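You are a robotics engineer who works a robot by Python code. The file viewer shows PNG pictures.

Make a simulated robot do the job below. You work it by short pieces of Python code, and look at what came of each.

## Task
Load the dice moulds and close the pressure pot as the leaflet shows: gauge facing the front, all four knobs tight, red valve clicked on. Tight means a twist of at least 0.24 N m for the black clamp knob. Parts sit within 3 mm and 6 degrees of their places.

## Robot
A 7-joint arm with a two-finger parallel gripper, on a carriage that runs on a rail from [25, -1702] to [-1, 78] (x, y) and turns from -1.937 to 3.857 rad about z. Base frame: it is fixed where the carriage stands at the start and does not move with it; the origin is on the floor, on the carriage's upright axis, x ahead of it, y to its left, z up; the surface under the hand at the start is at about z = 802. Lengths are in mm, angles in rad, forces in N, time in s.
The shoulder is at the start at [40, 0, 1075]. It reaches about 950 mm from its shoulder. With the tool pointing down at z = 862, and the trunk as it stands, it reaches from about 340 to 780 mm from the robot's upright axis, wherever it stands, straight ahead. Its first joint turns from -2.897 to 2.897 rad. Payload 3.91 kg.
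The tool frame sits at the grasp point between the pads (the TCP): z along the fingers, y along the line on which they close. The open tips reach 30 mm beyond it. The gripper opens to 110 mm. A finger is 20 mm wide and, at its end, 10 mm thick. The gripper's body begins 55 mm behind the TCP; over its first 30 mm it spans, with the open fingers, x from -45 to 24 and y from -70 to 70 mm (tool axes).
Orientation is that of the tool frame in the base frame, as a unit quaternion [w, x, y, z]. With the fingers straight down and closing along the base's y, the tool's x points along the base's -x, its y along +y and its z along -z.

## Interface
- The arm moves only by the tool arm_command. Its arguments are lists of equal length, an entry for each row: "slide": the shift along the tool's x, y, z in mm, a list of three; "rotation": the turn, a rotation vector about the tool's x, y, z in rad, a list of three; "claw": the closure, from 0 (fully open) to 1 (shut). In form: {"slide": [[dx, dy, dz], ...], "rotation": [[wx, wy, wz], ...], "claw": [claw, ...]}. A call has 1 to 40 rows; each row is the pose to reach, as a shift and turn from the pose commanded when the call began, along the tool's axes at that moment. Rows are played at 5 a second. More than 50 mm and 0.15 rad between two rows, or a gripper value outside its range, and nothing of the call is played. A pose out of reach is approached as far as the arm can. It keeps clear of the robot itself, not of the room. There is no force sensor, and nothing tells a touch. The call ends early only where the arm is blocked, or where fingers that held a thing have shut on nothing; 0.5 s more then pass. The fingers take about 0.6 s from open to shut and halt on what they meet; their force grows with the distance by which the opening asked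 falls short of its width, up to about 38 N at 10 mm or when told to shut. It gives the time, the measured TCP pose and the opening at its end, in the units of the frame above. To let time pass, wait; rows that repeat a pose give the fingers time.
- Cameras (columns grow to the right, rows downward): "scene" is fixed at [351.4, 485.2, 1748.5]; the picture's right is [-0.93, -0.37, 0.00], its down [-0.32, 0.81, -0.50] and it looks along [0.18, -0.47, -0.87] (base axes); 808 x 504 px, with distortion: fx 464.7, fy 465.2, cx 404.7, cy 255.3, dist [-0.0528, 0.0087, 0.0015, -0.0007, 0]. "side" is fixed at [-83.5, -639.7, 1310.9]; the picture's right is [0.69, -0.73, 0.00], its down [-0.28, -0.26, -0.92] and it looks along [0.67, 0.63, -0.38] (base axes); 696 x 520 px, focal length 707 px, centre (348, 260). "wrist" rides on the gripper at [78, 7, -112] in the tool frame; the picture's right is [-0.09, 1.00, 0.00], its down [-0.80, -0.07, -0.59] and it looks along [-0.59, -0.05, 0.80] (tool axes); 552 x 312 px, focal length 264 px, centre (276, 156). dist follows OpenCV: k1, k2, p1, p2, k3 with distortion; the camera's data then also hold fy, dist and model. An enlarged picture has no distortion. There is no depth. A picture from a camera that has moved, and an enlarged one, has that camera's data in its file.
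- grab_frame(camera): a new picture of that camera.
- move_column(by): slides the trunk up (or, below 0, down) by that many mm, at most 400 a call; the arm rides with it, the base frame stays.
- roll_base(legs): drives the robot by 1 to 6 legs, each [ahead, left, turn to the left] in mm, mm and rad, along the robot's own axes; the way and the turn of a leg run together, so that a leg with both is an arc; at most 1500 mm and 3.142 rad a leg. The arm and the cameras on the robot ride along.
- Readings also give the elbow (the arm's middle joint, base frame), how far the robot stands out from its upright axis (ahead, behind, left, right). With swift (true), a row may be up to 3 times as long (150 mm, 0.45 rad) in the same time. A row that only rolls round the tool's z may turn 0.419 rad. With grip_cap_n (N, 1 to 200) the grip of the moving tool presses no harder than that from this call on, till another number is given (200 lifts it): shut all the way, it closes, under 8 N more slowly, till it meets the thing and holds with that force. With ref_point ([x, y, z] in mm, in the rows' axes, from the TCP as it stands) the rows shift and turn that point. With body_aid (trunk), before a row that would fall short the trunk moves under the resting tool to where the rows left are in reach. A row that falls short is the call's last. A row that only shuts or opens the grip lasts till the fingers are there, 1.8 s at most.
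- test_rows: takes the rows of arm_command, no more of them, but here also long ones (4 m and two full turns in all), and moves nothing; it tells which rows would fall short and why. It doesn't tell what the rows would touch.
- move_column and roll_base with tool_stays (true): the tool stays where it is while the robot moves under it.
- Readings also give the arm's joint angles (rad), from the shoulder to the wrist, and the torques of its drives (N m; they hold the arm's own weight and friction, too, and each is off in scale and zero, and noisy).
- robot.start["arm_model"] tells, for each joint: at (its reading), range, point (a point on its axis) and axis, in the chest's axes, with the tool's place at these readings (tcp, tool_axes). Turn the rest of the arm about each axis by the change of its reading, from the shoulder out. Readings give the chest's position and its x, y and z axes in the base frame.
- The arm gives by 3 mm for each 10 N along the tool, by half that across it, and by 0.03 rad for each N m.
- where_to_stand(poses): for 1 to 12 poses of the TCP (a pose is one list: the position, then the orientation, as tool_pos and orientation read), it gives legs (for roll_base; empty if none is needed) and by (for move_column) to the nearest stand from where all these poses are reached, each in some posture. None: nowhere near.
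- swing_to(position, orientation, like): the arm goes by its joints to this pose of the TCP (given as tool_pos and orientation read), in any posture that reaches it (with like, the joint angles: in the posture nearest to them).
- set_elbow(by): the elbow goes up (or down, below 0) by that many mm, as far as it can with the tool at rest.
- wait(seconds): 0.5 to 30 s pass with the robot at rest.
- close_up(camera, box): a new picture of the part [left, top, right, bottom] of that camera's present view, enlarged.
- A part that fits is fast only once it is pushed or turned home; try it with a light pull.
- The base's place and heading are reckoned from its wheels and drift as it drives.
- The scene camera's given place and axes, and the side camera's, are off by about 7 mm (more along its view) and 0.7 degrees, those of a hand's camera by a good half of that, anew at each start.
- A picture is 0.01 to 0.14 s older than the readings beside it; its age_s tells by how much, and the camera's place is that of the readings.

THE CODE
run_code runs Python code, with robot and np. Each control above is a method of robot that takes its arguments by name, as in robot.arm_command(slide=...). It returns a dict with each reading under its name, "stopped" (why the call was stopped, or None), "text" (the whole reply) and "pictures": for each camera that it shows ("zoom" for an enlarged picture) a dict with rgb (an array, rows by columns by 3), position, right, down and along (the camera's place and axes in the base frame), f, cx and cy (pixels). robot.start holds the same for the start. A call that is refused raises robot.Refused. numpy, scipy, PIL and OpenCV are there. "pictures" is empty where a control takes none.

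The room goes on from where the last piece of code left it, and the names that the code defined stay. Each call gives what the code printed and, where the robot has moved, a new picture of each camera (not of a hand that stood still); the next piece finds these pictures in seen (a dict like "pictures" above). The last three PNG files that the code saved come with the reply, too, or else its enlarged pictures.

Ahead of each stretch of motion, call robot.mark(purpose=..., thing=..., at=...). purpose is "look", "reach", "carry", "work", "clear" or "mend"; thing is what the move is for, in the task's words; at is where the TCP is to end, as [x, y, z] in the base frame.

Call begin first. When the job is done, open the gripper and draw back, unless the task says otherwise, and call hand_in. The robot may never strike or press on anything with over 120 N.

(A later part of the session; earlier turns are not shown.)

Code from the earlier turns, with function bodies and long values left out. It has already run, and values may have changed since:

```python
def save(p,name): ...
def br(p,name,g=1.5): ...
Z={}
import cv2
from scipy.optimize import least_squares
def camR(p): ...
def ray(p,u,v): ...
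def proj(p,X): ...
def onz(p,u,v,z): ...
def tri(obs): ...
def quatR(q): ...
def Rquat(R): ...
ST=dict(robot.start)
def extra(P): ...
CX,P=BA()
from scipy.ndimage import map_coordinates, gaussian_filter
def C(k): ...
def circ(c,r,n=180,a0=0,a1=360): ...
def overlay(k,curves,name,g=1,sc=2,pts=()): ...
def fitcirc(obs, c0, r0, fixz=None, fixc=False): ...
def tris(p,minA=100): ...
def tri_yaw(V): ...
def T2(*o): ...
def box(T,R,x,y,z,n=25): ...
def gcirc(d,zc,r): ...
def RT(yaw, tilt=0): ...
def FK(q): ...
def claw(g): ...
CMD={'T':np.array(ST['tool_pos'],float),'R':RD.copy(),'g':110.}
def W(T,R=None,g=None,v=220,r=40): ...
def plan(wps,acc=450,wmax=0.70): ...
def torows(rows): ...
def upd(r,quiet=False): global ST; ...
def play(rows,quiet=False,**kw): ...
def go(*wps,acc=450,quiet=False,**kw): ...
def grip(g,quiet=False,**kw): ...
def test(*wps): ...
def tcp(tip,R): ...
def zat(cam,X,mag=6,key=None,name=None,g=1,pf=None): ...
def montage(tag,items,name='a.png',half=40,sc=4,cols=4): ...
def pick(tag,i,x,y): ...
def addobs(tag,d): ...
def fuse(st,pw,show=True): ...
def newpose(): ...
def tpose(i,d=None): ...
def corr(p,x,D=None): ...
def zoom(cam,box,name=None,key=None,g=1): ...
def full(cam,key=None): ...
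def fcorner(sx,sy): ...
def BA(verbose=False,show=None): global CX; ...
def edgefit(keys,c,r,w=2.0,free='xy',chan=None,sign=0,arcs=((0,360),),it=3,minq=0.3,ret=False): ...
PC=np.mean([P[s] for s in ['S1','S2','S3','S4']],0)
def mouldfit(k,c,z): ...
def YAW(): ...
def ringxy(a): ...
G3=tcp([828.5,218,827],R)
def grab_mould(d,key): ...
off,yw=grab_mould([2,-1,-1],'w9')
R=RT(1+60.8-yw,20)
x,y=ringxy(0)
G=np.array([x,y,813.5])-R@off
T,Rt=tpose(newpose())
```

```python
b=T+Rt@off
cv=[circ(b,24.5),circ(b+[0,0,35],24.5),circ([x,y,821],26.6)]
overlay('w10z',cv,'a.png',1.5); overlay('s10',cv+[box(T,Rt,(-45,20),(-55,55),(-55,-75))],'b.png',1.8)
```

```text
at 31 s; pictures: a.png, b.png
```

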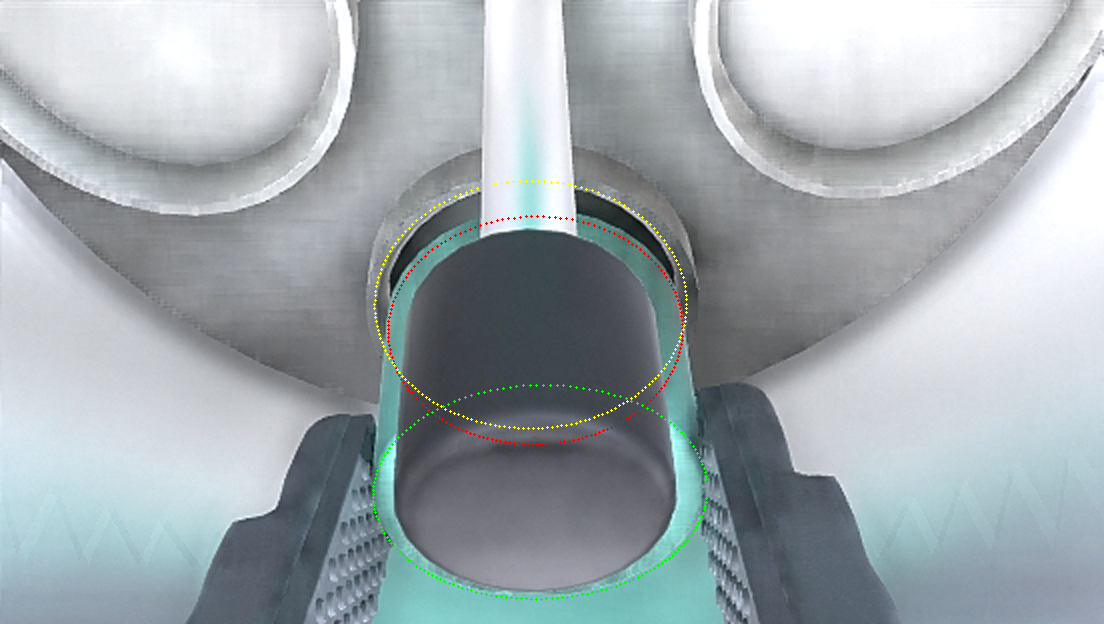

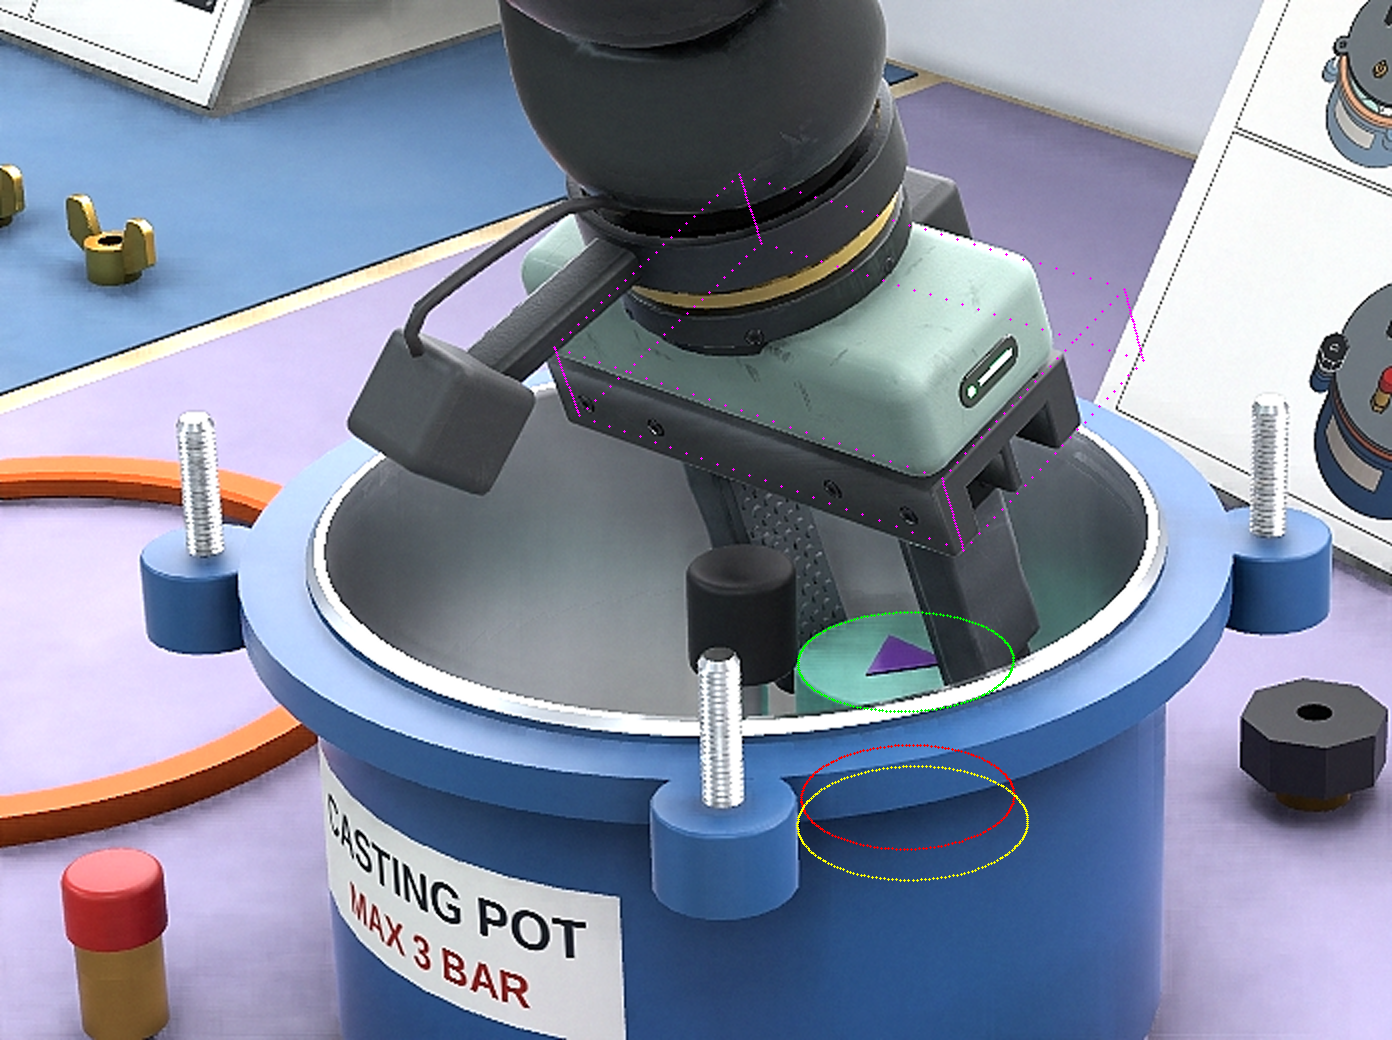

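```python
TC=np.array([472.6,-19.5])
go(W(G+[1.1,-0.4,-1.5],v=40))
T,Rt=tpose(newpose()); b=T+Rt@off; print('bottom',b)
assert b[2]<815.5
robot.mark(purpose='clear',thing='dice mould',at=[G[0],G[1],985])
play([dict(T=CMD['T']+[0,0,2],R=CMD['R'],g=60)],quiet=True)
robot.mark(purpose='reach',thing='dice mould',at=[728,259.6,854])
R=RT(89.7)
go(W([G[0],G[1],1005],g=60,v=200,r=35),W([728.6,259.4,915],R,g=75,r=35),W([728.6,259.4,853.5],v=100))
newpose()
zoom('wrist',[130,20,420,184],'a.png','w12')
mouldfit('w12',P['M2'],838)
```

```text
t 32.3 stop None T [515.8, -19.2, 867.1] err [-0.3  1.   3.2] rot [ 0.    -0.001 -0.   ] gap 47.4 
   q [0.197, 0.567, 0.152, 2.187, -0.407, 0.052, 0.227] tau [-0.04, -12.47, -0.27, -4.93, -0.14, -0.1, -0.16]
pose 11 [515.4 -19.5 866.7] -cmd [-0.7  0.7  2.7] [ 0.001 -0.001  0.001] spread [[0.4, 0.3, 0.4], [-0.0, -0.6, -0.3], [-0.4, 0.4, -0.1]]
bottom [523.805 -18.632 814.752]
t 37.2 stop None T [728.3, 259.0, 853.4] err [-0.3 -0.4 -0.1] rot [ 0.  0. -0.] gap 74.6 
   q [-0.215, 1.4, 0.641, 0.499, -0.649, 1.342, -1.052] tau [-0.85, -29.29, 2.89, -7.27, -0.14, -0.13, -0.12]
pose 12 [729.1 258.9 852.4] -cmd [ 0.5 -0.5 -1.1] [-0.001  0.001 -0.   ] spread [[-0.8, 0.1, 1.0], [0.4, 0.1, -1.1], [0.4, -0.2, 0.1]]
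  fit [727.84 260.2  837.    24.41] n 80 med 0.03
  tri [727.7 259.7 838.7] 59.6 in tool [-0.8  1.4 13.7]
at 37 s; pictures: scene, wrist, side, a.png
```

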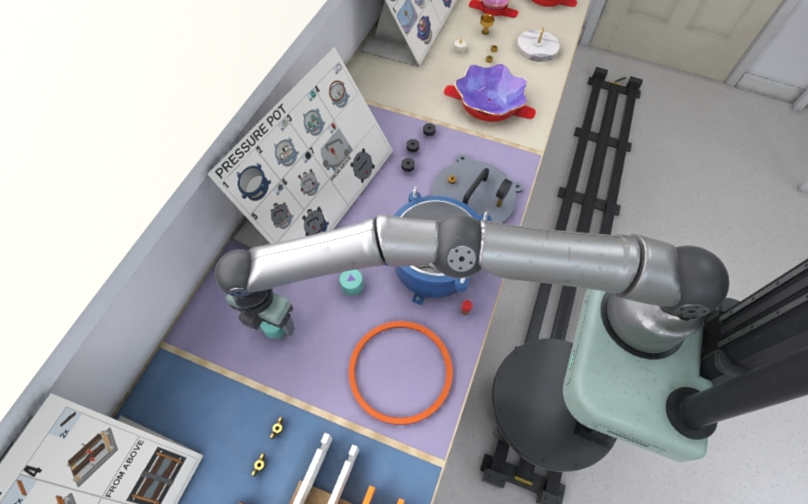

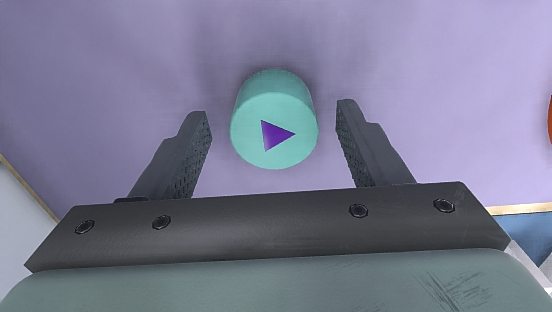

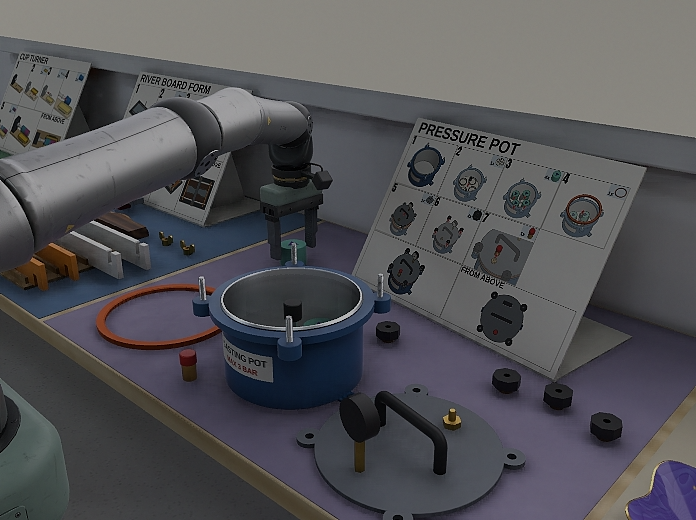

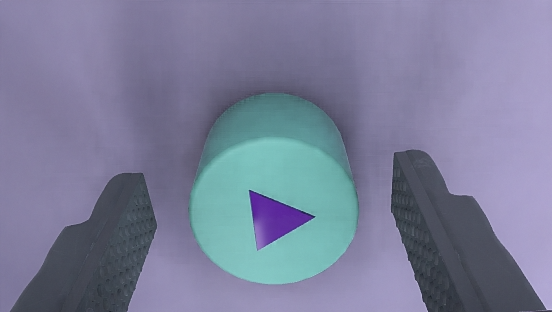

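```python
off,yw=grab_mould([-1.2,0.8,1.2],'w13'); print(off,yw)
assert 45<ST['finger_gap']<50
R=RT(YAW()+60.8-yw); x,y=ringxy(90); G=np.array([x,y,814])-R@off; print(G)
robot.mark(purpose='carry',thing='dice mould',at=list(G))
go(W(CMD['T']+[-8,-6,55],v=120,r=35),W([610,160,1012],r=60),W([G[0],G[1],1012],R,r=35),W(G+[0,0,13],v=130))
T,Rt=tpose(newpose()); b=T+Rt@off; print('bottom',b,x,y); Z['w14']=full('wrist')
zoom('wrist',[130,0,420,164],None,'w14z')
edgefit('w14',[*PC[:2],915],88,sign=1,free='xy')
overlay('w14z',[circ(b,24.5),circ(b+[0,0,35],24.5),circ([x,y,821],26.6),circ([*ringxy(0),848.5],24.5),circ([*ringxy(180),848.5],24.5)],'a.png',1.3)
```

```text
t 37.8 stop None T [727.1, 260.2, 854.9] err [-0.3  0.   0.2] rot [-0.003  0.    -0.   ] gap 47.7 
   q [-0.213, 1.391, 0.641, 0.513, -0.649, 1.337, -1.045] tau [-1.25, -28.58, 3.22, -7.84, -0.05, -0.06, -0.14]
pose 13 [727.8 260.  854.3] -cmd [ 0.4 -0.2 -0.4] [-0.001 -0.    -0.001] spread [[-0.7, 0.2, 0.6], [-0.3, -0.2, -1.1], [0.9, -0.1, 0.6]]
  fit [727.88 260.7  837.    24.42] n 80 med 0.04
  tri [727.8 260.1 838.7] 59.6 in tool [-0.1 -0.  15.6]
[-0.465 -0.045 51.838] 59.56762428752958
[471.851  31.03  865.838]
t 41.9 stop None T [471.6, 31.4, 878.0] err [-0.3  0.4 -0.8] rot [-0.003 -0.006 -0.005] gap 47.7 
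   q [0.475, 0.649, 0.663, 2.107, -0.707, 0.614, -0.895] tau [-0.64, -16.86, 3.15, -5.67, -0.1, -0.07, -0.07]
pose 14 [472.2  31.9 878. ] -cmd [ 0.4  0.9 -0.9] [-0.003 -0.004 -0.004] spread [[-0.6, -0.5, 0.0], [0.0, 0.6, -0.6], [0.6, -0.1, 0.5]]
bottom [472.464  32.274 826.144] 471.88792880270364 31.495028724474516
  fit [473.05 -20.21 915.    88.  ] n 34 med 0.12
at 42 s; pictures: scene, wrist, side, a.png
```

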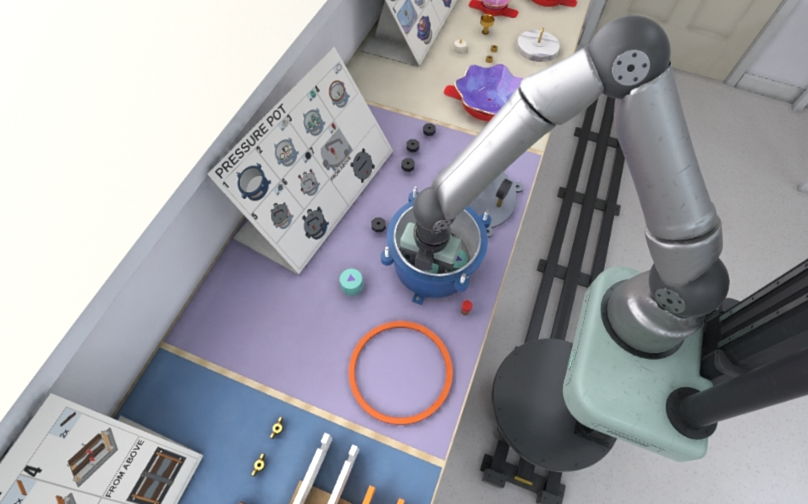

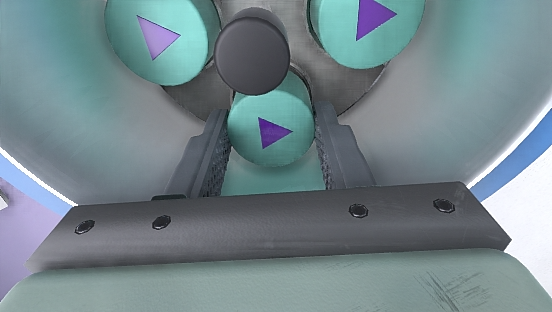

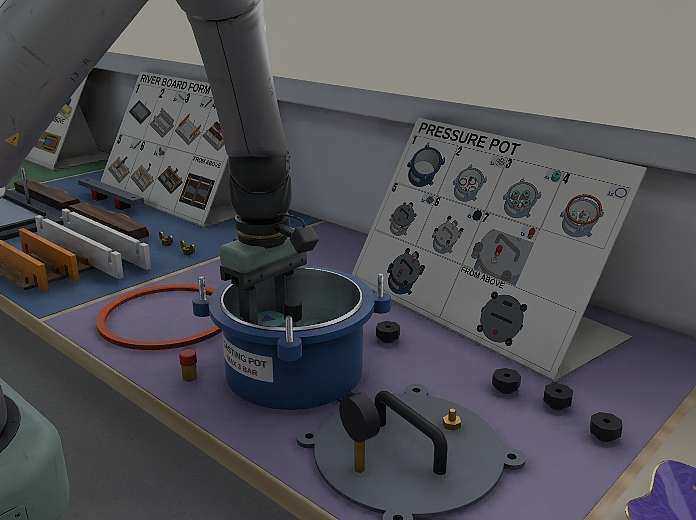

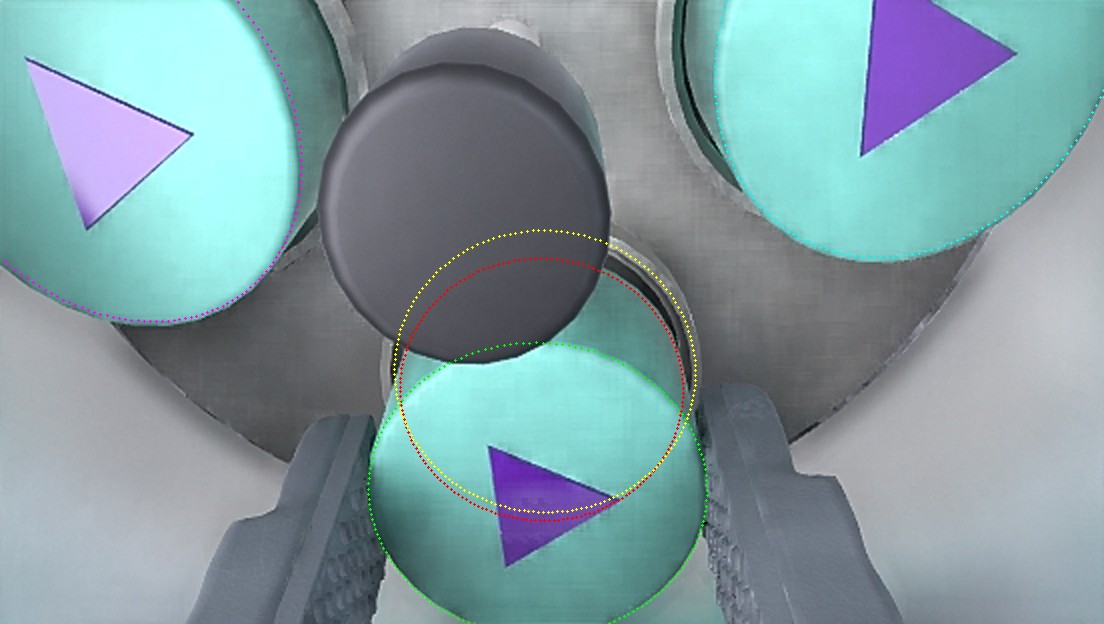

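```python
go(W(G+[-0.3,-0.9,-1.0],v=40))
T,Rt=tpose(newpose()); b=T+Rt@off; print('bottom',b)
assert b[2]<816
robot.mark(purpose='clear',thing='dice mould',at=[G[0],G[1],995])
play([dict(T=CMD['T']+[0,0,2],R=CMD['R'],g=60)],quiet=True)
robot.mark(purpose='reach',thing='dice mould',at=[618.8,108,854])
R=RT(90.5)
go(W([G[0],G[1],1003],g=60,v=200,r=30),W([618.8,108.1,1003],R,g=70,r=30),W([618.8,108.1,854],v=150))
newpose()
zoom('wrist',[130,20,420,184],'a.png','w16')
mouldfit('w16',P['M4'],838)
```

```text
t 42.9 stop None T [471.3, 31.5, 866.6] err [-0.3  1.4  1.8] rot [-0.003 -0.006 -0.002] gap 47.7 
   q [0.476, 0.684, 0.661, 2.107, -0.761, 0.6, -0.853] tau [0.39, -15.51, 3.16, -5.61, -0.21, 0.0, -0.13]
pose 15 [471.6  31.8 866. ] -cmd [0.1 1.7 1.2] [-0.002 -0.003 -0.003] spread [[-0.3, -0.3, 0.6], [-0.2, 0.7, -0.5], [0.6, -0.4, -0.1]]
bottom [471.849  32.165 814.174]
t 47.0 stop None T [618.6, 109.9, 854.9] err [-0.2  1.8  0.9] rot [-0.006 -0.003  0.003] gap 70.7 
   q [0.236, 0.976, 0.658, 1.522, -0.712, 0.894, -0.916] tau [-0.93, -23.2, 4.65, -6.42, -0.09, -0.13, -0.03]
pose 16 [618.1 109.7 853.9] -cmd [-0.7  1.6 -0.1] [-0.004 -0.002  0.003] spread [[0.5, 0.2, 1.0], [-1.2, 0.6, -1.4], [0.7, -0.8, 0.3]]
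  fit [619.07 108.65 837.    24.34] n 80 med 0.03
  tri [619.  108.2 838.7] 60.5 in tool [ 1.4 -0.8 15.2]
at 47 s; pictures: scene, wrist, side, a.png
```

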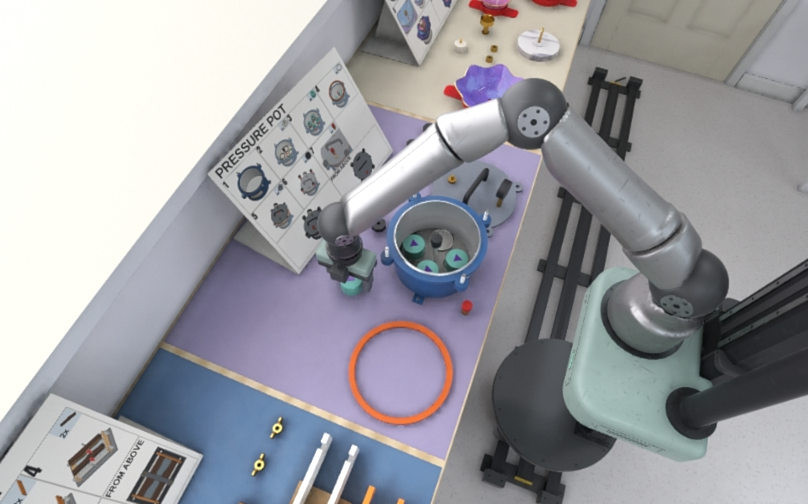

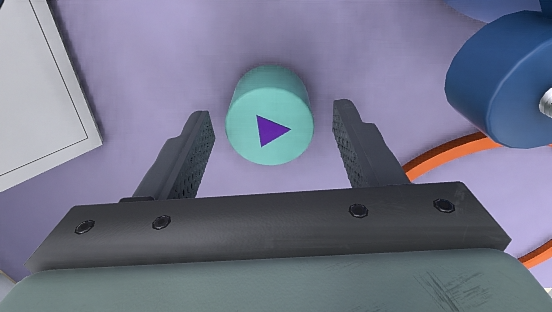

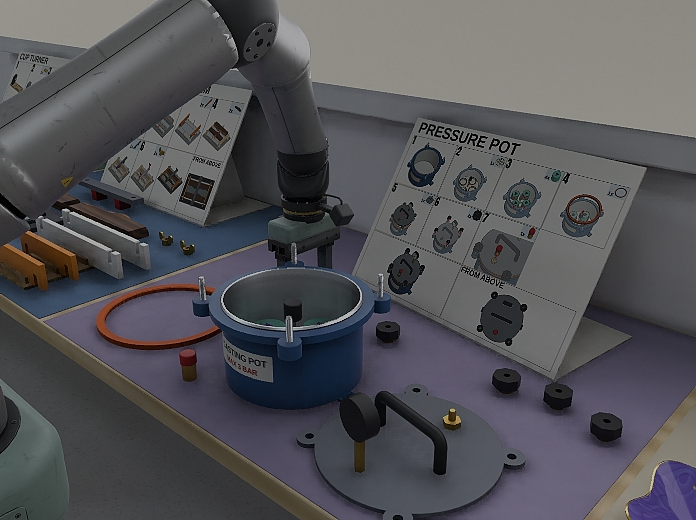

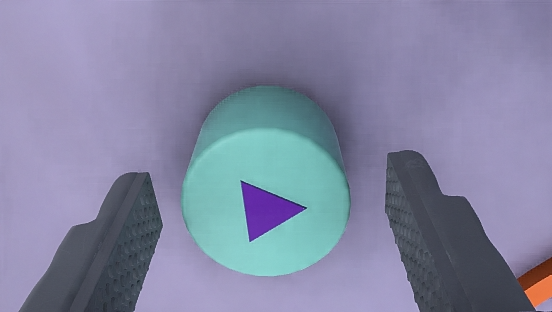

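```python
off,yw=grab_mould([0.7,-1.0,0],'w17'); print(off,yw)
assert 45<ST['finger_gap']<50
R=RT(YAW()+60.8-yw); x,y=ringxy(270); G=np.array([x,y,814])-R@off; print(G)
robot.mark(purpose='carry',thing='dice mould',at=list(G))
go(W([*CMD['T'][:2],1018],v=200,r=35),W([G[0],G[1]-0.6,1018],R,r=35),W(G+[0,-0.6,13],v=130))
T,Rt=tpose(newpose()); b=T+Rt@off; print('bottom',b,x,y); Z['w18']=full('wrist')
zoom('wrist',[130,30,420,194],None,'w18z')
edgefit('w18',[*PC[:2],915],88,sign=1,free='xy')
overlay('w18',[circ(b,24.5),circ(b+[0,0,35],24.5),circ([*PC[:2],915],88)],'a.png',1.3,pts=[P['S1'],P['S4']])
```

```text
t 47.7 stop None T [617.6, 107.1, 855.8] err [-1.9  0.   1.8] rot [-0.003 -0.003  0.003] gap 47.4 
   q [0.239, 0.976, 0.658, 1.52, -0.71, 0.895, -0.92] tau [-0.16, -22.55, 4.84, -6.95, -0.2, 0.0, -0.09]
pose 17 [618.8 107.3 855. ] -cmd [-0.7  0.2  1. ] [-0.002 -0.001  0.003] spread [[-1.2, -0.2, 0.8], [0.4, 0.4, -0.5], [0.8, -0.2, -0.3]]
  fit [619.01 107.68 837.    24.4 ] n 80 med 0.04
  tri [618.9 107.1 838.7] 60.3 in tool [ 0.2 -0.  16.3]
[-0.197 -0.033 52.464] 60.33043173669901
[473.282 -70.692 866.464]
t 51.5 stop None T [473.2, -68.9, 879.6] err [-0.1  2.4  0.1] rot [-0.001  0.001  0.004] gap 47.4 
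   q [0.71, 0.66, 0.67, 2.086, -0.702, 0.632, -1.143] tau [-0.95, -17.25, 4.12, -5.44, -0.11, -0.01, -0.03]
pose 18 [472.8 -69.  878.5] -cmd [-0.5  2.3 -0.9] [-0.002  0.001  0.004] spread [[0.4, 0.1, 1.1], [-0.0, 0.6, 0.1], [-0.4, -0.7, -1.2]]
bottom [472.754 -68.896 826.073] 473.3120711972964 -70.49502872447451
  fit [472.45 -18.86 915.    88.  ] n 52 med 0.09
at 52 s; pictures: scene, wrist, side, a.png
```

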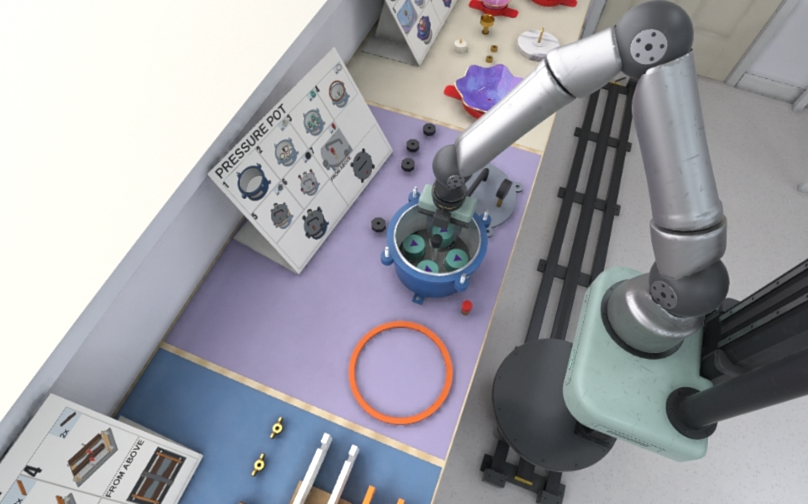

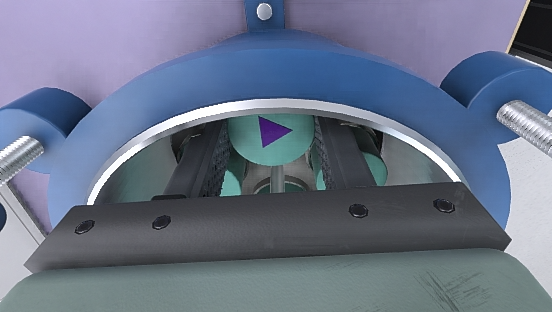

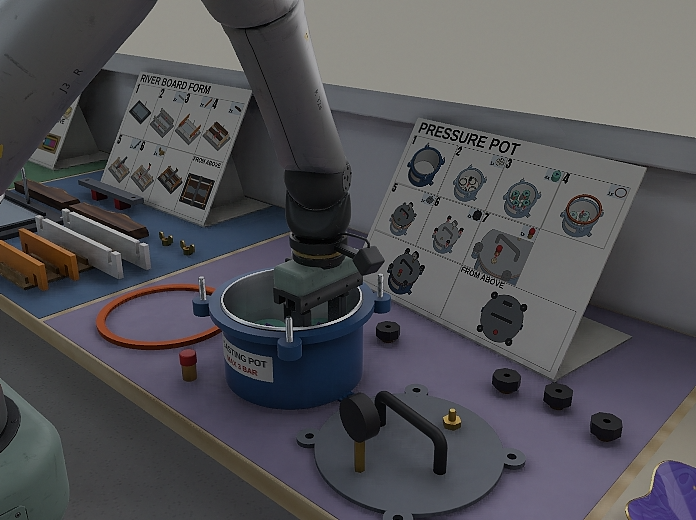

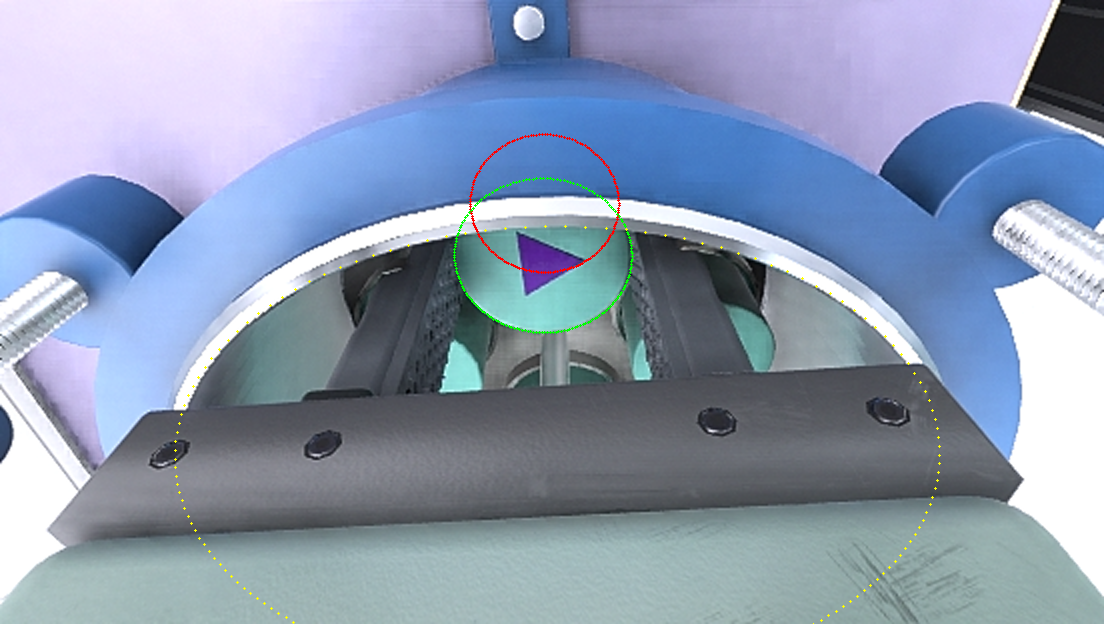

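```python
go(W(G+[0.4,-2.2,10.5],v=20,r=1),W(G+[0.4,-2.2,-0.5],v=35))
T,Rt=tpose(newpose()); b=T+Rt@off; print('bottom',b)
assert b[2]<816
robot.mark(purpose='clear',thing='dice mould',at=[G[0],G[1],990])
play([dict(T=CMD['T']+[0,0.5,2],R=CMD['R'],g=60)],quiet=True)
GG=np.array([446.5-99.2,243.7,834.5])
robot.mark(purpose='reach',thing='gasket ring of the pressure pot',at=list(GG))
R=RT(90)
go(W([*CMD['T'][:2],1005],g=60,v=200,r=35),W([410,130,1000],R,g=36,r=60),W(GG+[0,0,80],R,g=32,r=40),W(GG+[0,0,12],v=130,r=3),W(GG+[0,0,0.5],v=40))
newpose(); Z['w20']=full('wrist')
zoom('wrist',[200,60,340,139],'a.png','w20z')
zat('side',GG-[0,0,25],6,'s20','b.png',1.6)
zat('scene',[472,-19,860],4,'c20','c.png',1.2)
edgefit('w20',[446.5,243.7,808],105.4,chan=[1,0,-1],sign=-1,free='xyz',arcs=((20,160),(200,230)),w=3)
```

```text
t 52.5 stop None T [473.0, -72.0, 865.6] err [-0.7  0.9 -0.4] rot [-0.     0.003  0.004] gap 47.4 
   q [0.695, 0.684, 0.644, 2.082, -0.724, 0.611, -1.131] tau [0.03, -16.3, 3.06, -6.21, -0.33, -0.05, -0.01]
pose 19 [473.2 -71.8 865.8] -cmd [-0.5  1.1 -0.2] [-0.     0.002  0.004] spread [[-0.2, -0.2, -0.2], [0.1, 0.9, 0.5], [0.0, -0.7, -0.4]]
bottom [473.111 -71.64  813.294]
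t 57.2 stop None T [347.9, 245.1, 835.6] err [0.6 1.4 0.6] rot [0.    0.003 0.   ] gap 31.8 
   q [-0.185, 0.677, 0.562, 2.225, -0.841, 0.464, -0.141] tau [-1.18, -16.65, 3.02, -4.49, -0.07, -0.17, -0.08]
pose 20 [347.6 245.8 834.6] -cmd [ 0.3  2.1 -0.4] [-0.001  0.002 -0.001] spread [[0.3, -0.7, 1.0], [-0.3, 1.5, -0.2], [-0.0, -0.8, -0.7]]
  fit [447.14 243.47 807.78 105.4 ] n 26 med 0.04
at 57 s; pictures: scene, wrist, side, a.png, b.png, c.png
```

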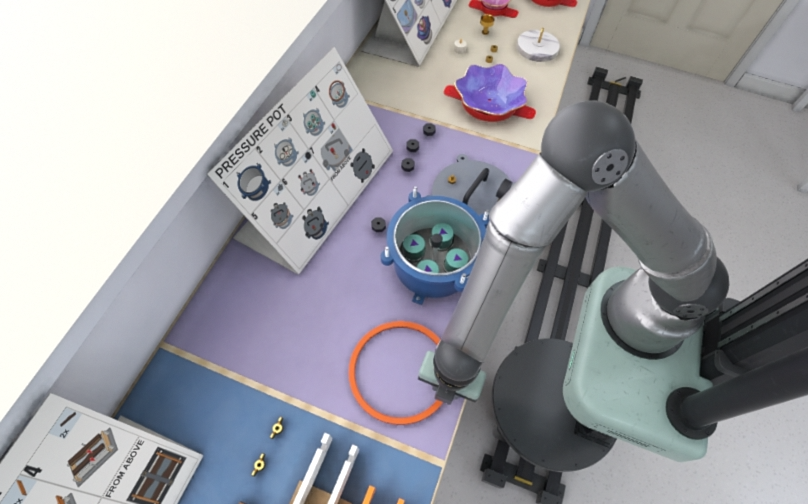

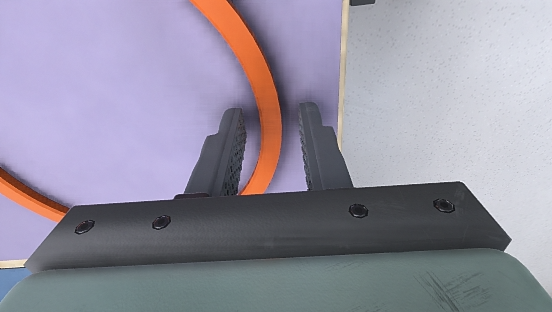

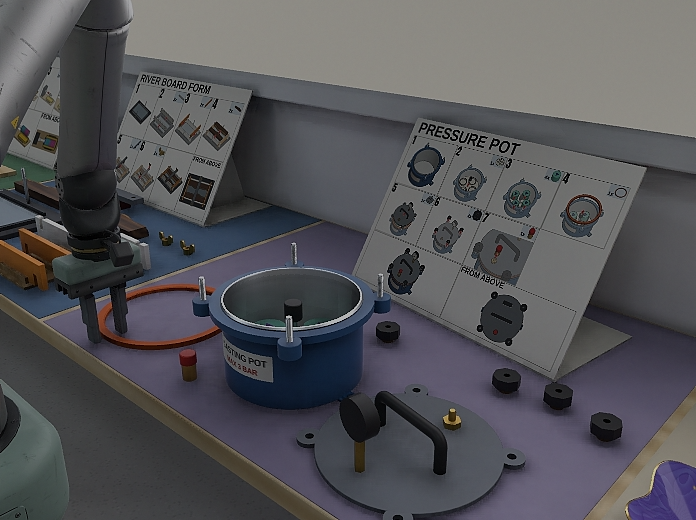

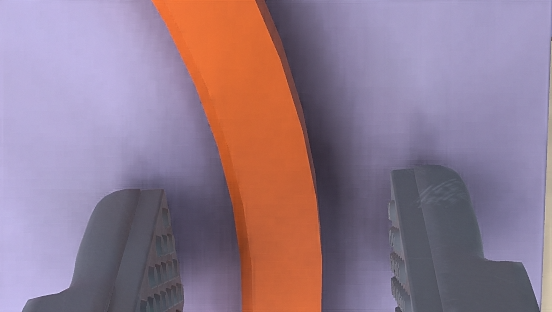

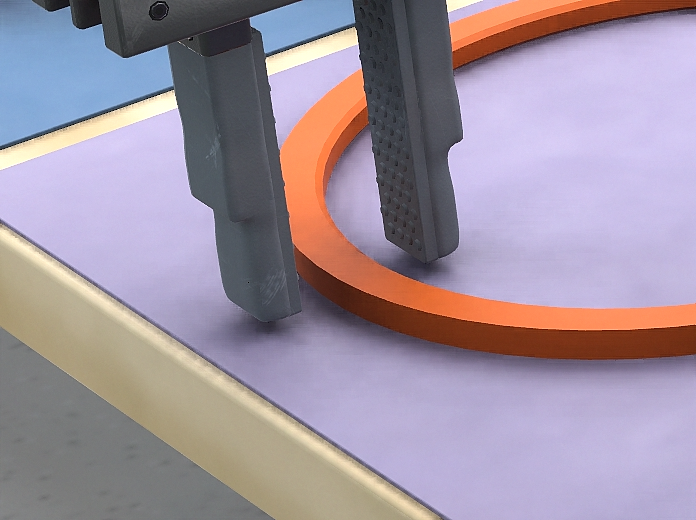

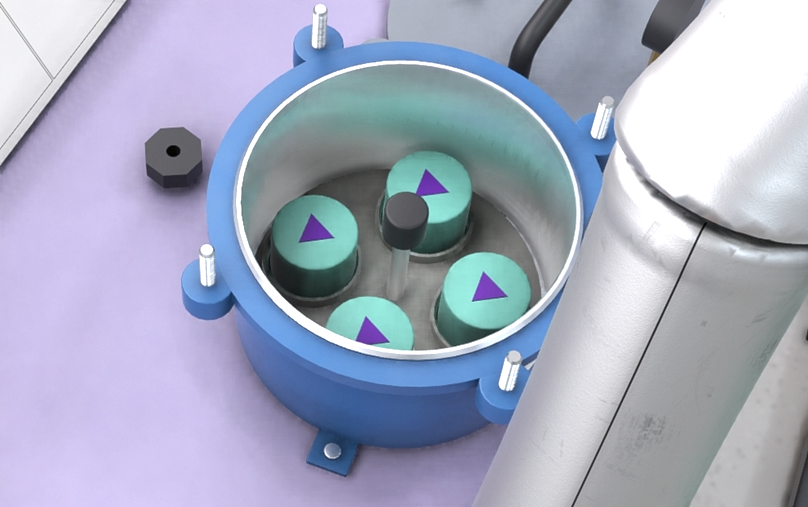

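```python
for a in (0,90,180,270):
    m=edgefit('c20',[*ringxy(a),848],24.5,chan=[-1,1,0],sign=-1,free='xy',arcs=((200,340),),w=3,ret=True); print(a,(m[:2]-ringxy(a)).round(1))
for t in tris(Z['c20']):
    V=np.array([onz(C('c20'),u+0.5,v+0.5,849.7) for u,v in t]); print(tri_yaw(V))
T=CMD['T']+[0.2,-2.3,-1.3]
play([dict(T=T,R=CMD['R'],g=24),dict(T=T,R=CMD['R'],g=18),dict(T=T,R=CMD['R'],g=0)])
Tg,Rg=tpose(newpose()); Z['w21']=full('wrist')
zat('scene',[446,243,808],4,'c21'); zat('side',[446,243,808],4,'s21','a.png',1.5)
g0=edgefit('c21',[446.5,243.7,808],105.4,chan=[1,0,-1],sign=-1,free='xy',arcs=((-130,30),),w=3)
edgefit('w21',[446.5,243.7,808],105.4,chan=[1,0,-1],sign=-1,free='xyz',arcs=((20,160),(200,230)),w=3)
print(Tg)
```

```text
0 [-0.2 -1.5]
90 [ 0.2 -2.3]
180 [ 0.1 -1.8]
270 [ 0.7 -2.6]
(array([421.505, -21.81 , 849.7  ]), np.float64(-59.36222855437674))
(array([523.301, -19.859, 849.7  ]), np.float64(-58.34780890084776))
t 58.2 stop None T [347.2, 241.0, 833.7] err [-0.3 -0.4  0. ] rot [0. 0. 0.] gap 11.3 
   q [-0.187, 0.675, 0.552, 2.234, -0.852, 0.454, -0.138] tau [-0.48, -16.06, 3.41, -4.18, 0.13, 0.05, -0.14]
pose 21 [347.  241.4 832.9] -cmd [-0.5 -0.  -0.8] [-0.001 -0.     0.001] spread [[0.2, -0.4, 0.8], [-0.0, 0.6, -0.2], [-0.1, -0.2, -0.7]]
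  fit [445.92 241.68 808.   105.4 ] n 75 med 0.03
  fit [443.73 244.61 807.53 105.4 ] n 41 med 0.36
[347.01  241.399 832.866]
at 58 s; pictures: scene, wrist, side, a.png
```

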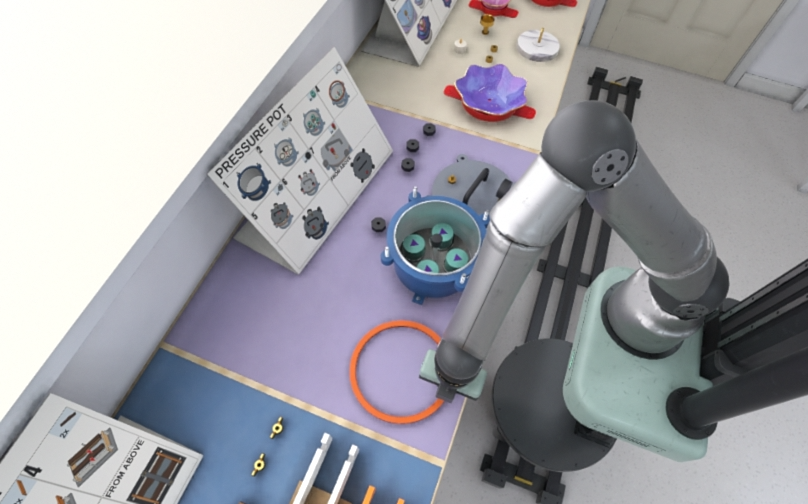

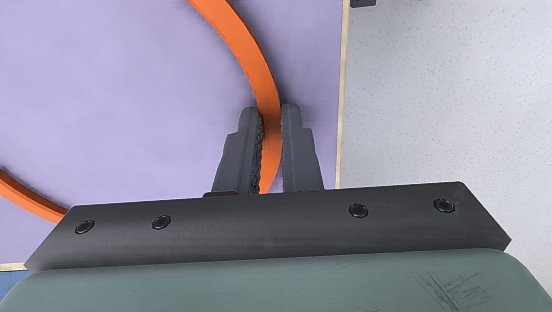

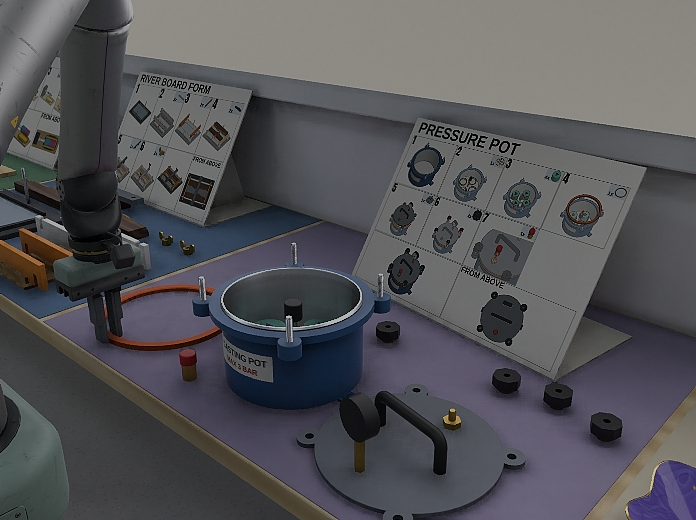

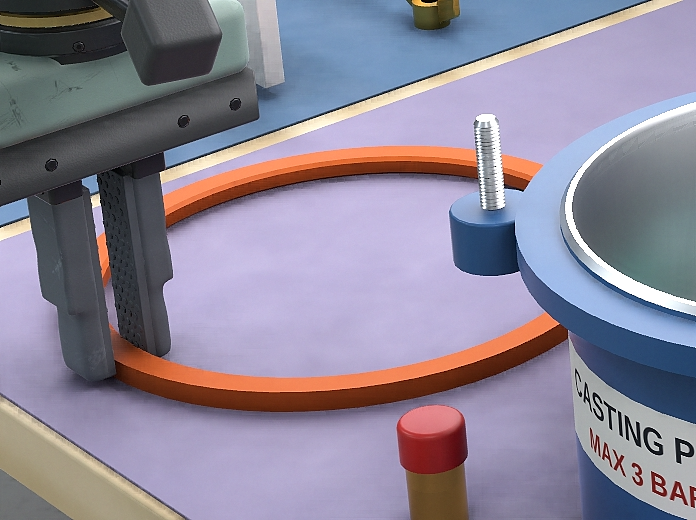

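```python
G=np.array([PC[0]-99.0,PC[1]-0.3,945])
robot.mark(purpose='carry',thing='gasket ring of the pressure pot',at=list(G))
go(W([*CMD['T'][:2],1005],v=160,r=45),W([G[0],G[1],1005],v=180,r=20),W([G[0],G[1],982],v=80),acc=350)
T,Rt=tpose(newpose()); Z['w22']=full('wrist')
zat('scene',[472,-19,930],4,'c22','b.png'); zat('side',[472,-19,930],3.2,'s22','a.png',1.5)
```

```text
t 61.8 stop None T [374.7, -19.2, 982.6] err [1.1 0.2 0.6] rot [0.    0.003 0.   ] gap 11.3 
   q [0.93, 0.195, 0.937, 2.36, -0.255, 0.684, -1.372] tau [-1.29, -7.07, 1.48, -6.49, -0.07, -0.15, -0.09]
pose 22 [374.  -18.8 981.3] -cmd [ 0.4  0.6 -0.7] [-0.001  0.003 -0.   ] spread [[0.7, -0.4, 1.3], [0.6, 1.0, -0.6], [-1.2, -0.6, -0.7]]
at 62 s; pictures: scene, wrist, side, b.png, a.png
```

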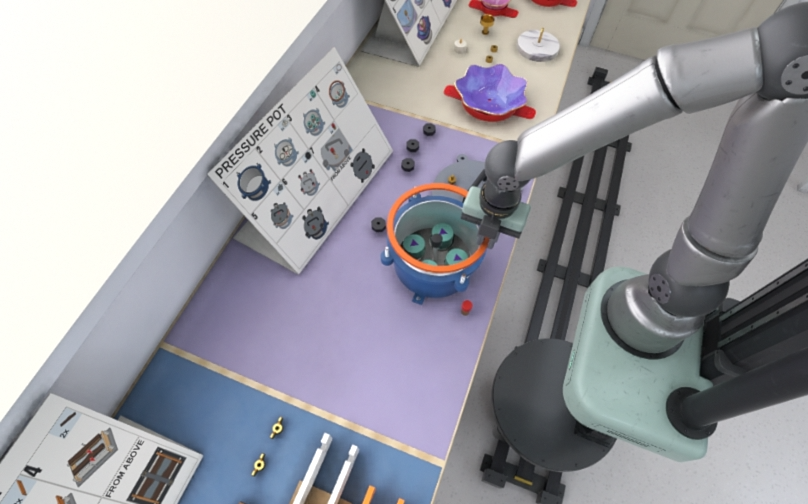

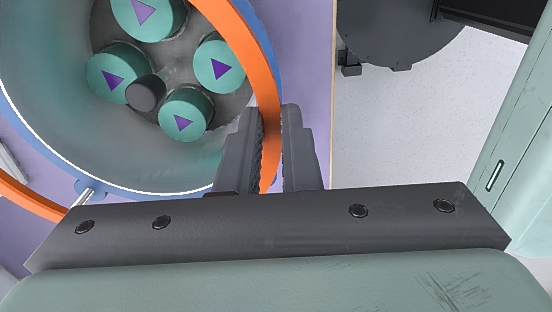

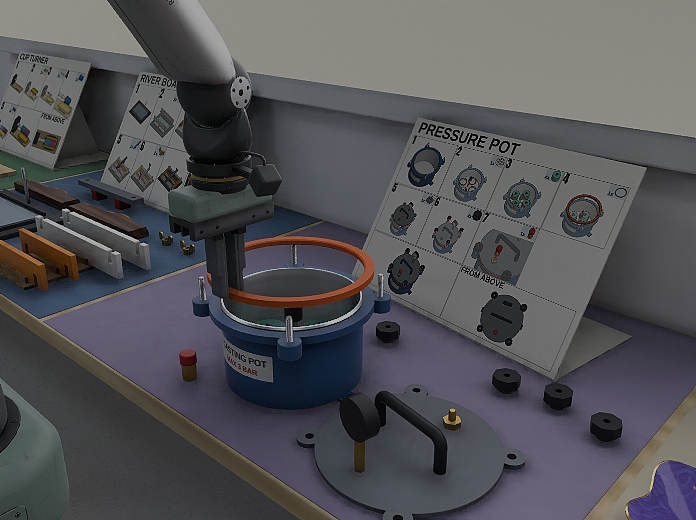

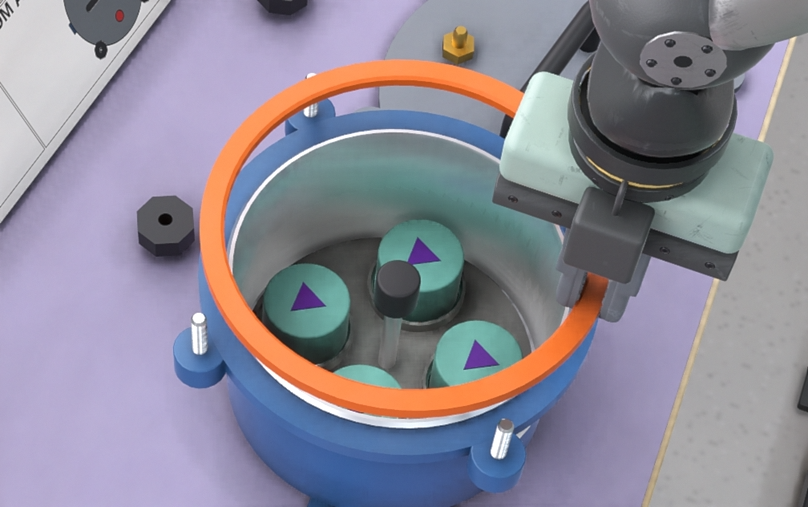

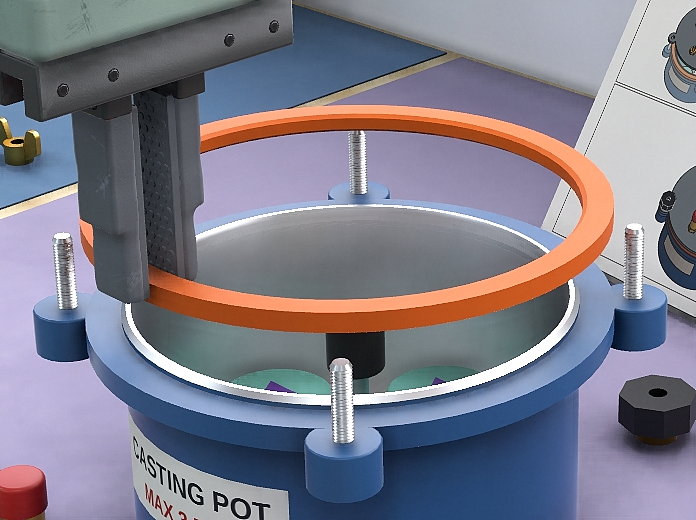

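```python
def edgepts(k,X0,N,w,chan=None,sign=0,minq=0.3):
    p=C(k); im=p['rgb'].astype(float); im=im.mean(2) if chan is None else im@np.array(chan,float); im=gaussian_filter(im,0.7)
    s=np.linspace(-w,w,121); uv=proj(p,X0[:,None,:]+N[:,None,:]*s[None,:,None])
    ok=((uv>2)&(uv<np.array(im.shape[::-1])-2)).all((1,2))
    val=map_coordinates(im,[uv[...,1]-0.5,uv[...,0]-0.5],order=3,mode='nearest'); g=np.gradient(val,axis=1); g=abs(g) if sign==0 else g*sign
    j=g.argmax(1); m=g.max(1); ok&=(j>2)&(j<118); ok&=m>minq*np.median(m[ok]); pts=uv[np.arange(len(X0)),j][ok]
    return p['position'],np.c_[(pts[:,0]-p['cx'])/p['f'],(pts[:,1]-p['cy'])/p['f'],np.ones(len(pts))]@camR(p).T
def arc(c,r,a0,a1):
    X=circ(c,r,int((a1-a0)/2),a0,a1); return X,(X-np.array(c))/r
c=[473,-18.6,955]
ob=[(edgepts('c22',*arc(c,105.4,-115,15),5,[1,0,-1],-1),0),(edgepts('c22',*arc(c,105.4,40,165),6,[1,0,-1],-1),-6),
    (edgepts('s22',*arc(c,105.4,-45,75),10,[1,0,-1],-1),0),(edgepts('s22',*arc([473,-18.6,949],105.4,190,295),8,[1,0,-1],-1),-6)]
def res(x):
    n=np.array([x[3],x[4],1]);n/=np.linalg.norm(n);r=[]
    for (o,d),dz in ob:
        cc=x[:3]+n*dz; X=o+d*(((cc-o)@n)/(d@n))[:,None]; r+=list(np.linalg.norm(X-cc,axis=1)-105.4)
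    return r
s=least_squares(res,[*c,0,0],loss='cauchy',f_scale=0.3); print(s.x,np.median(abs(s.fun)),PC)
zoom('wrist',[70,0,330,147],None,'w22z')
A=[t.mean(0)+0.5 for t in tris(Z['w22z'])];B=[t.mean(0)+0.5 for t in tris(Z['c22'])]
for a in A:
    Xa=onz(C('w22z'),*a,851); print('w',Xa)
    for b in B:
        if np.linalg.norm(onz(C('c22'),*b,851)-Xa)<10: print(T2(('w22z',*a),('c22',*b)))
edgefit('w22',[*PC[:2],915],88,sign=1,free='xy',arcs=((-20,120),))
```

```text
[472.053 -19.948 955.828  -0.     -0.006] 0.13861971619449776 [472.642 -19.144 941.8  ]
w [472.188  28.753 851.   ]
w [523.386 -20.503 851.   ]
(array([523.7, -20. , 849.8]), [0.4, 0.4])
w [422.013 -22.034 851.   ]
(array([421.8, -21.7, 849.9]), [0.5, 0.5])
  fit [471.96 -21.34 915.    88.  ] n 65 med 0.22
at 62 s; pictures: 193_zoom.png
```

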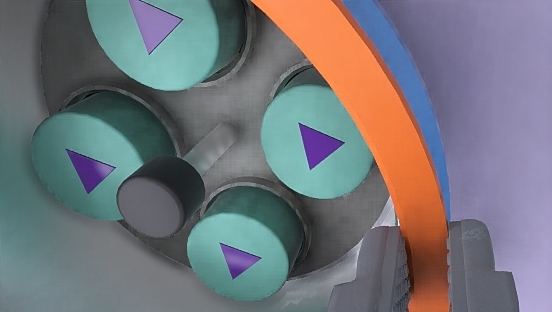

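```python
P['TK2']=np.array([472.6,-19.5,905.])
for a in (0,90,180,270): P[f'm{a}']=np.array([*ringxy(a),849.7])
montage('p22',[('scene',n) for n in ['S2','S3','K1','N','m0','m180','m270','L1']]+[('side',n) for n in ['S1','S2','S3','S4','K1','N',(1,-1)]]+[('wrist','S3')])
```

```text
at 62 s; pictures: a.png
```

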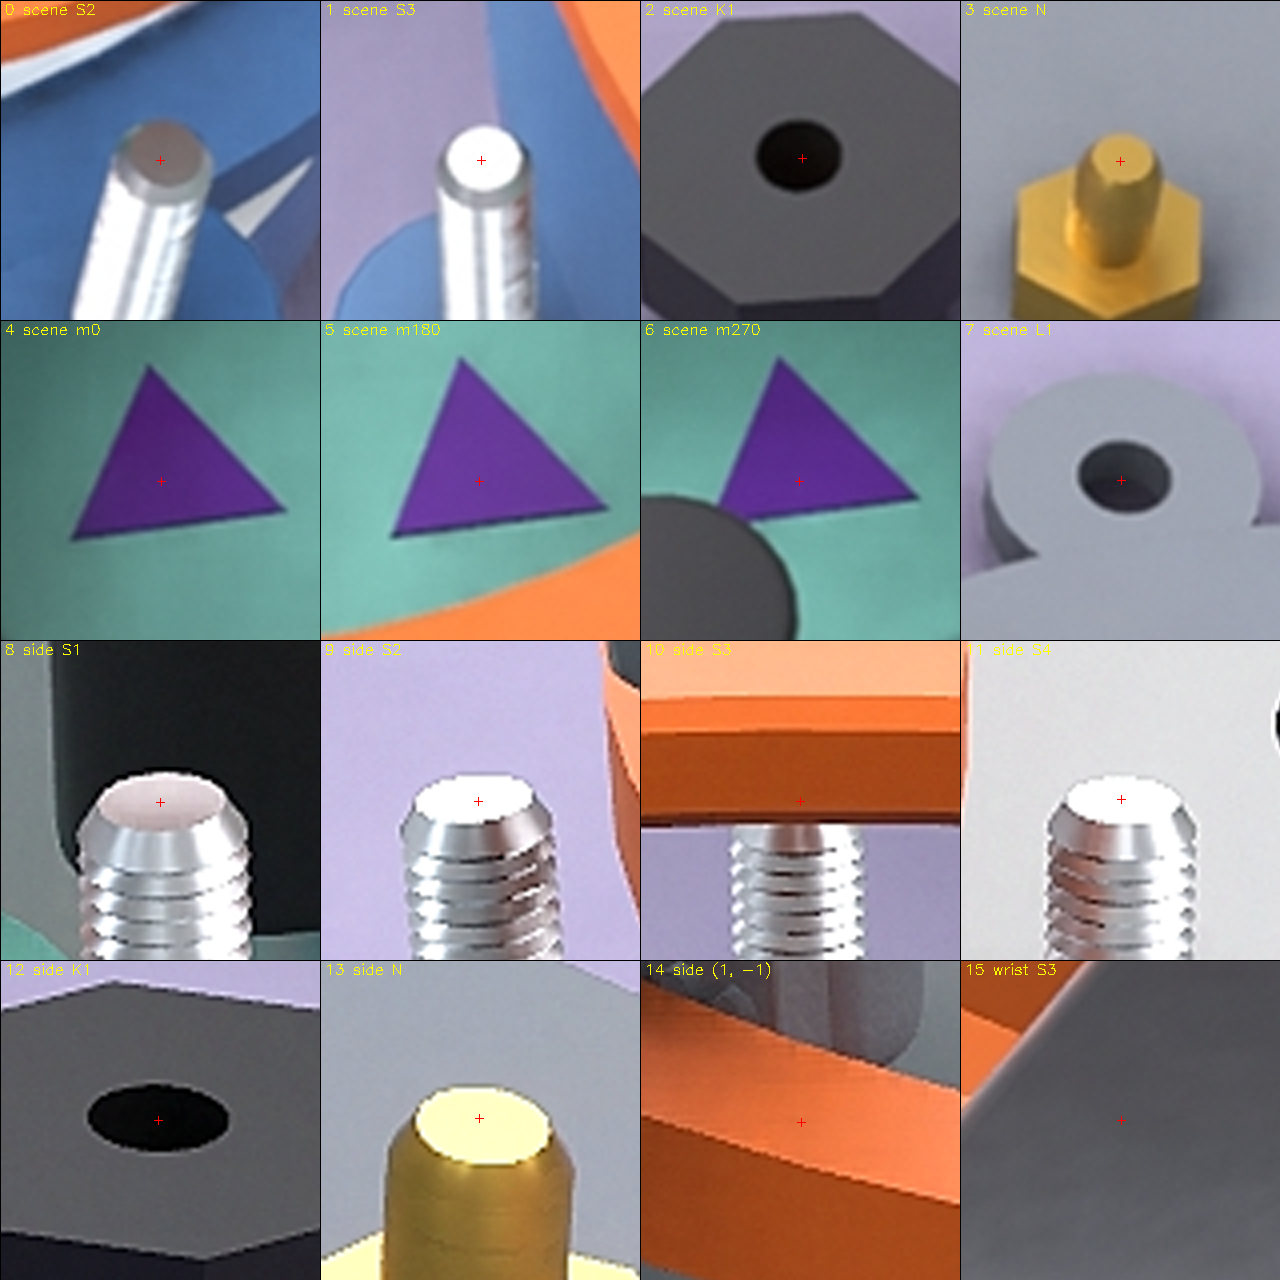

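```python
go(W([G[0]+0.4,G[1]+0.5,955],v=60,r=2),W([G[0]+0.4,G[1]+0.5,945.3],v=25))
T,Rt=tpose(newpose()); Z['w23']=full('wrist')
zat('scene',[472,-19,915],4,'c23','b.png'); zat('side',[472,-19,915],3.2,'s23','a.png',1.5)
edgefit('c23',[*PC[:2],919],105.4,chan=[1,0,-1],sign=-1,free='xy',arcs=((-115,15),),w=3)
```

```text
t 63.0 stop None T [373.8, -18.7, 946.6] err [-0.2  0.2  1.3] rot [0.001 0.004 0.   ] gap 11.3 
   q [0.853, 0.309, 0.876, 2.386, -0.426, 0.6, -1.211] tau [-0.88, -9.63, 1.98, -6.36, -0.08, -0.21, -0.1]
pose 23 [374.1 -18.5 946.2] -cmd [0.1 0.5 0.9] [ 0.001  0.004 -0.001] spread [[-0.3, -0.2, 0.4], [0.6, 0.6, 0.6], [-0.3, -0.4, -1.1]]
  fit [472.76 -21.89 919.   105.4 ] n 60 med 0.08
at 63 s; pictures: scene, wrist, side, b.png, a.png
```

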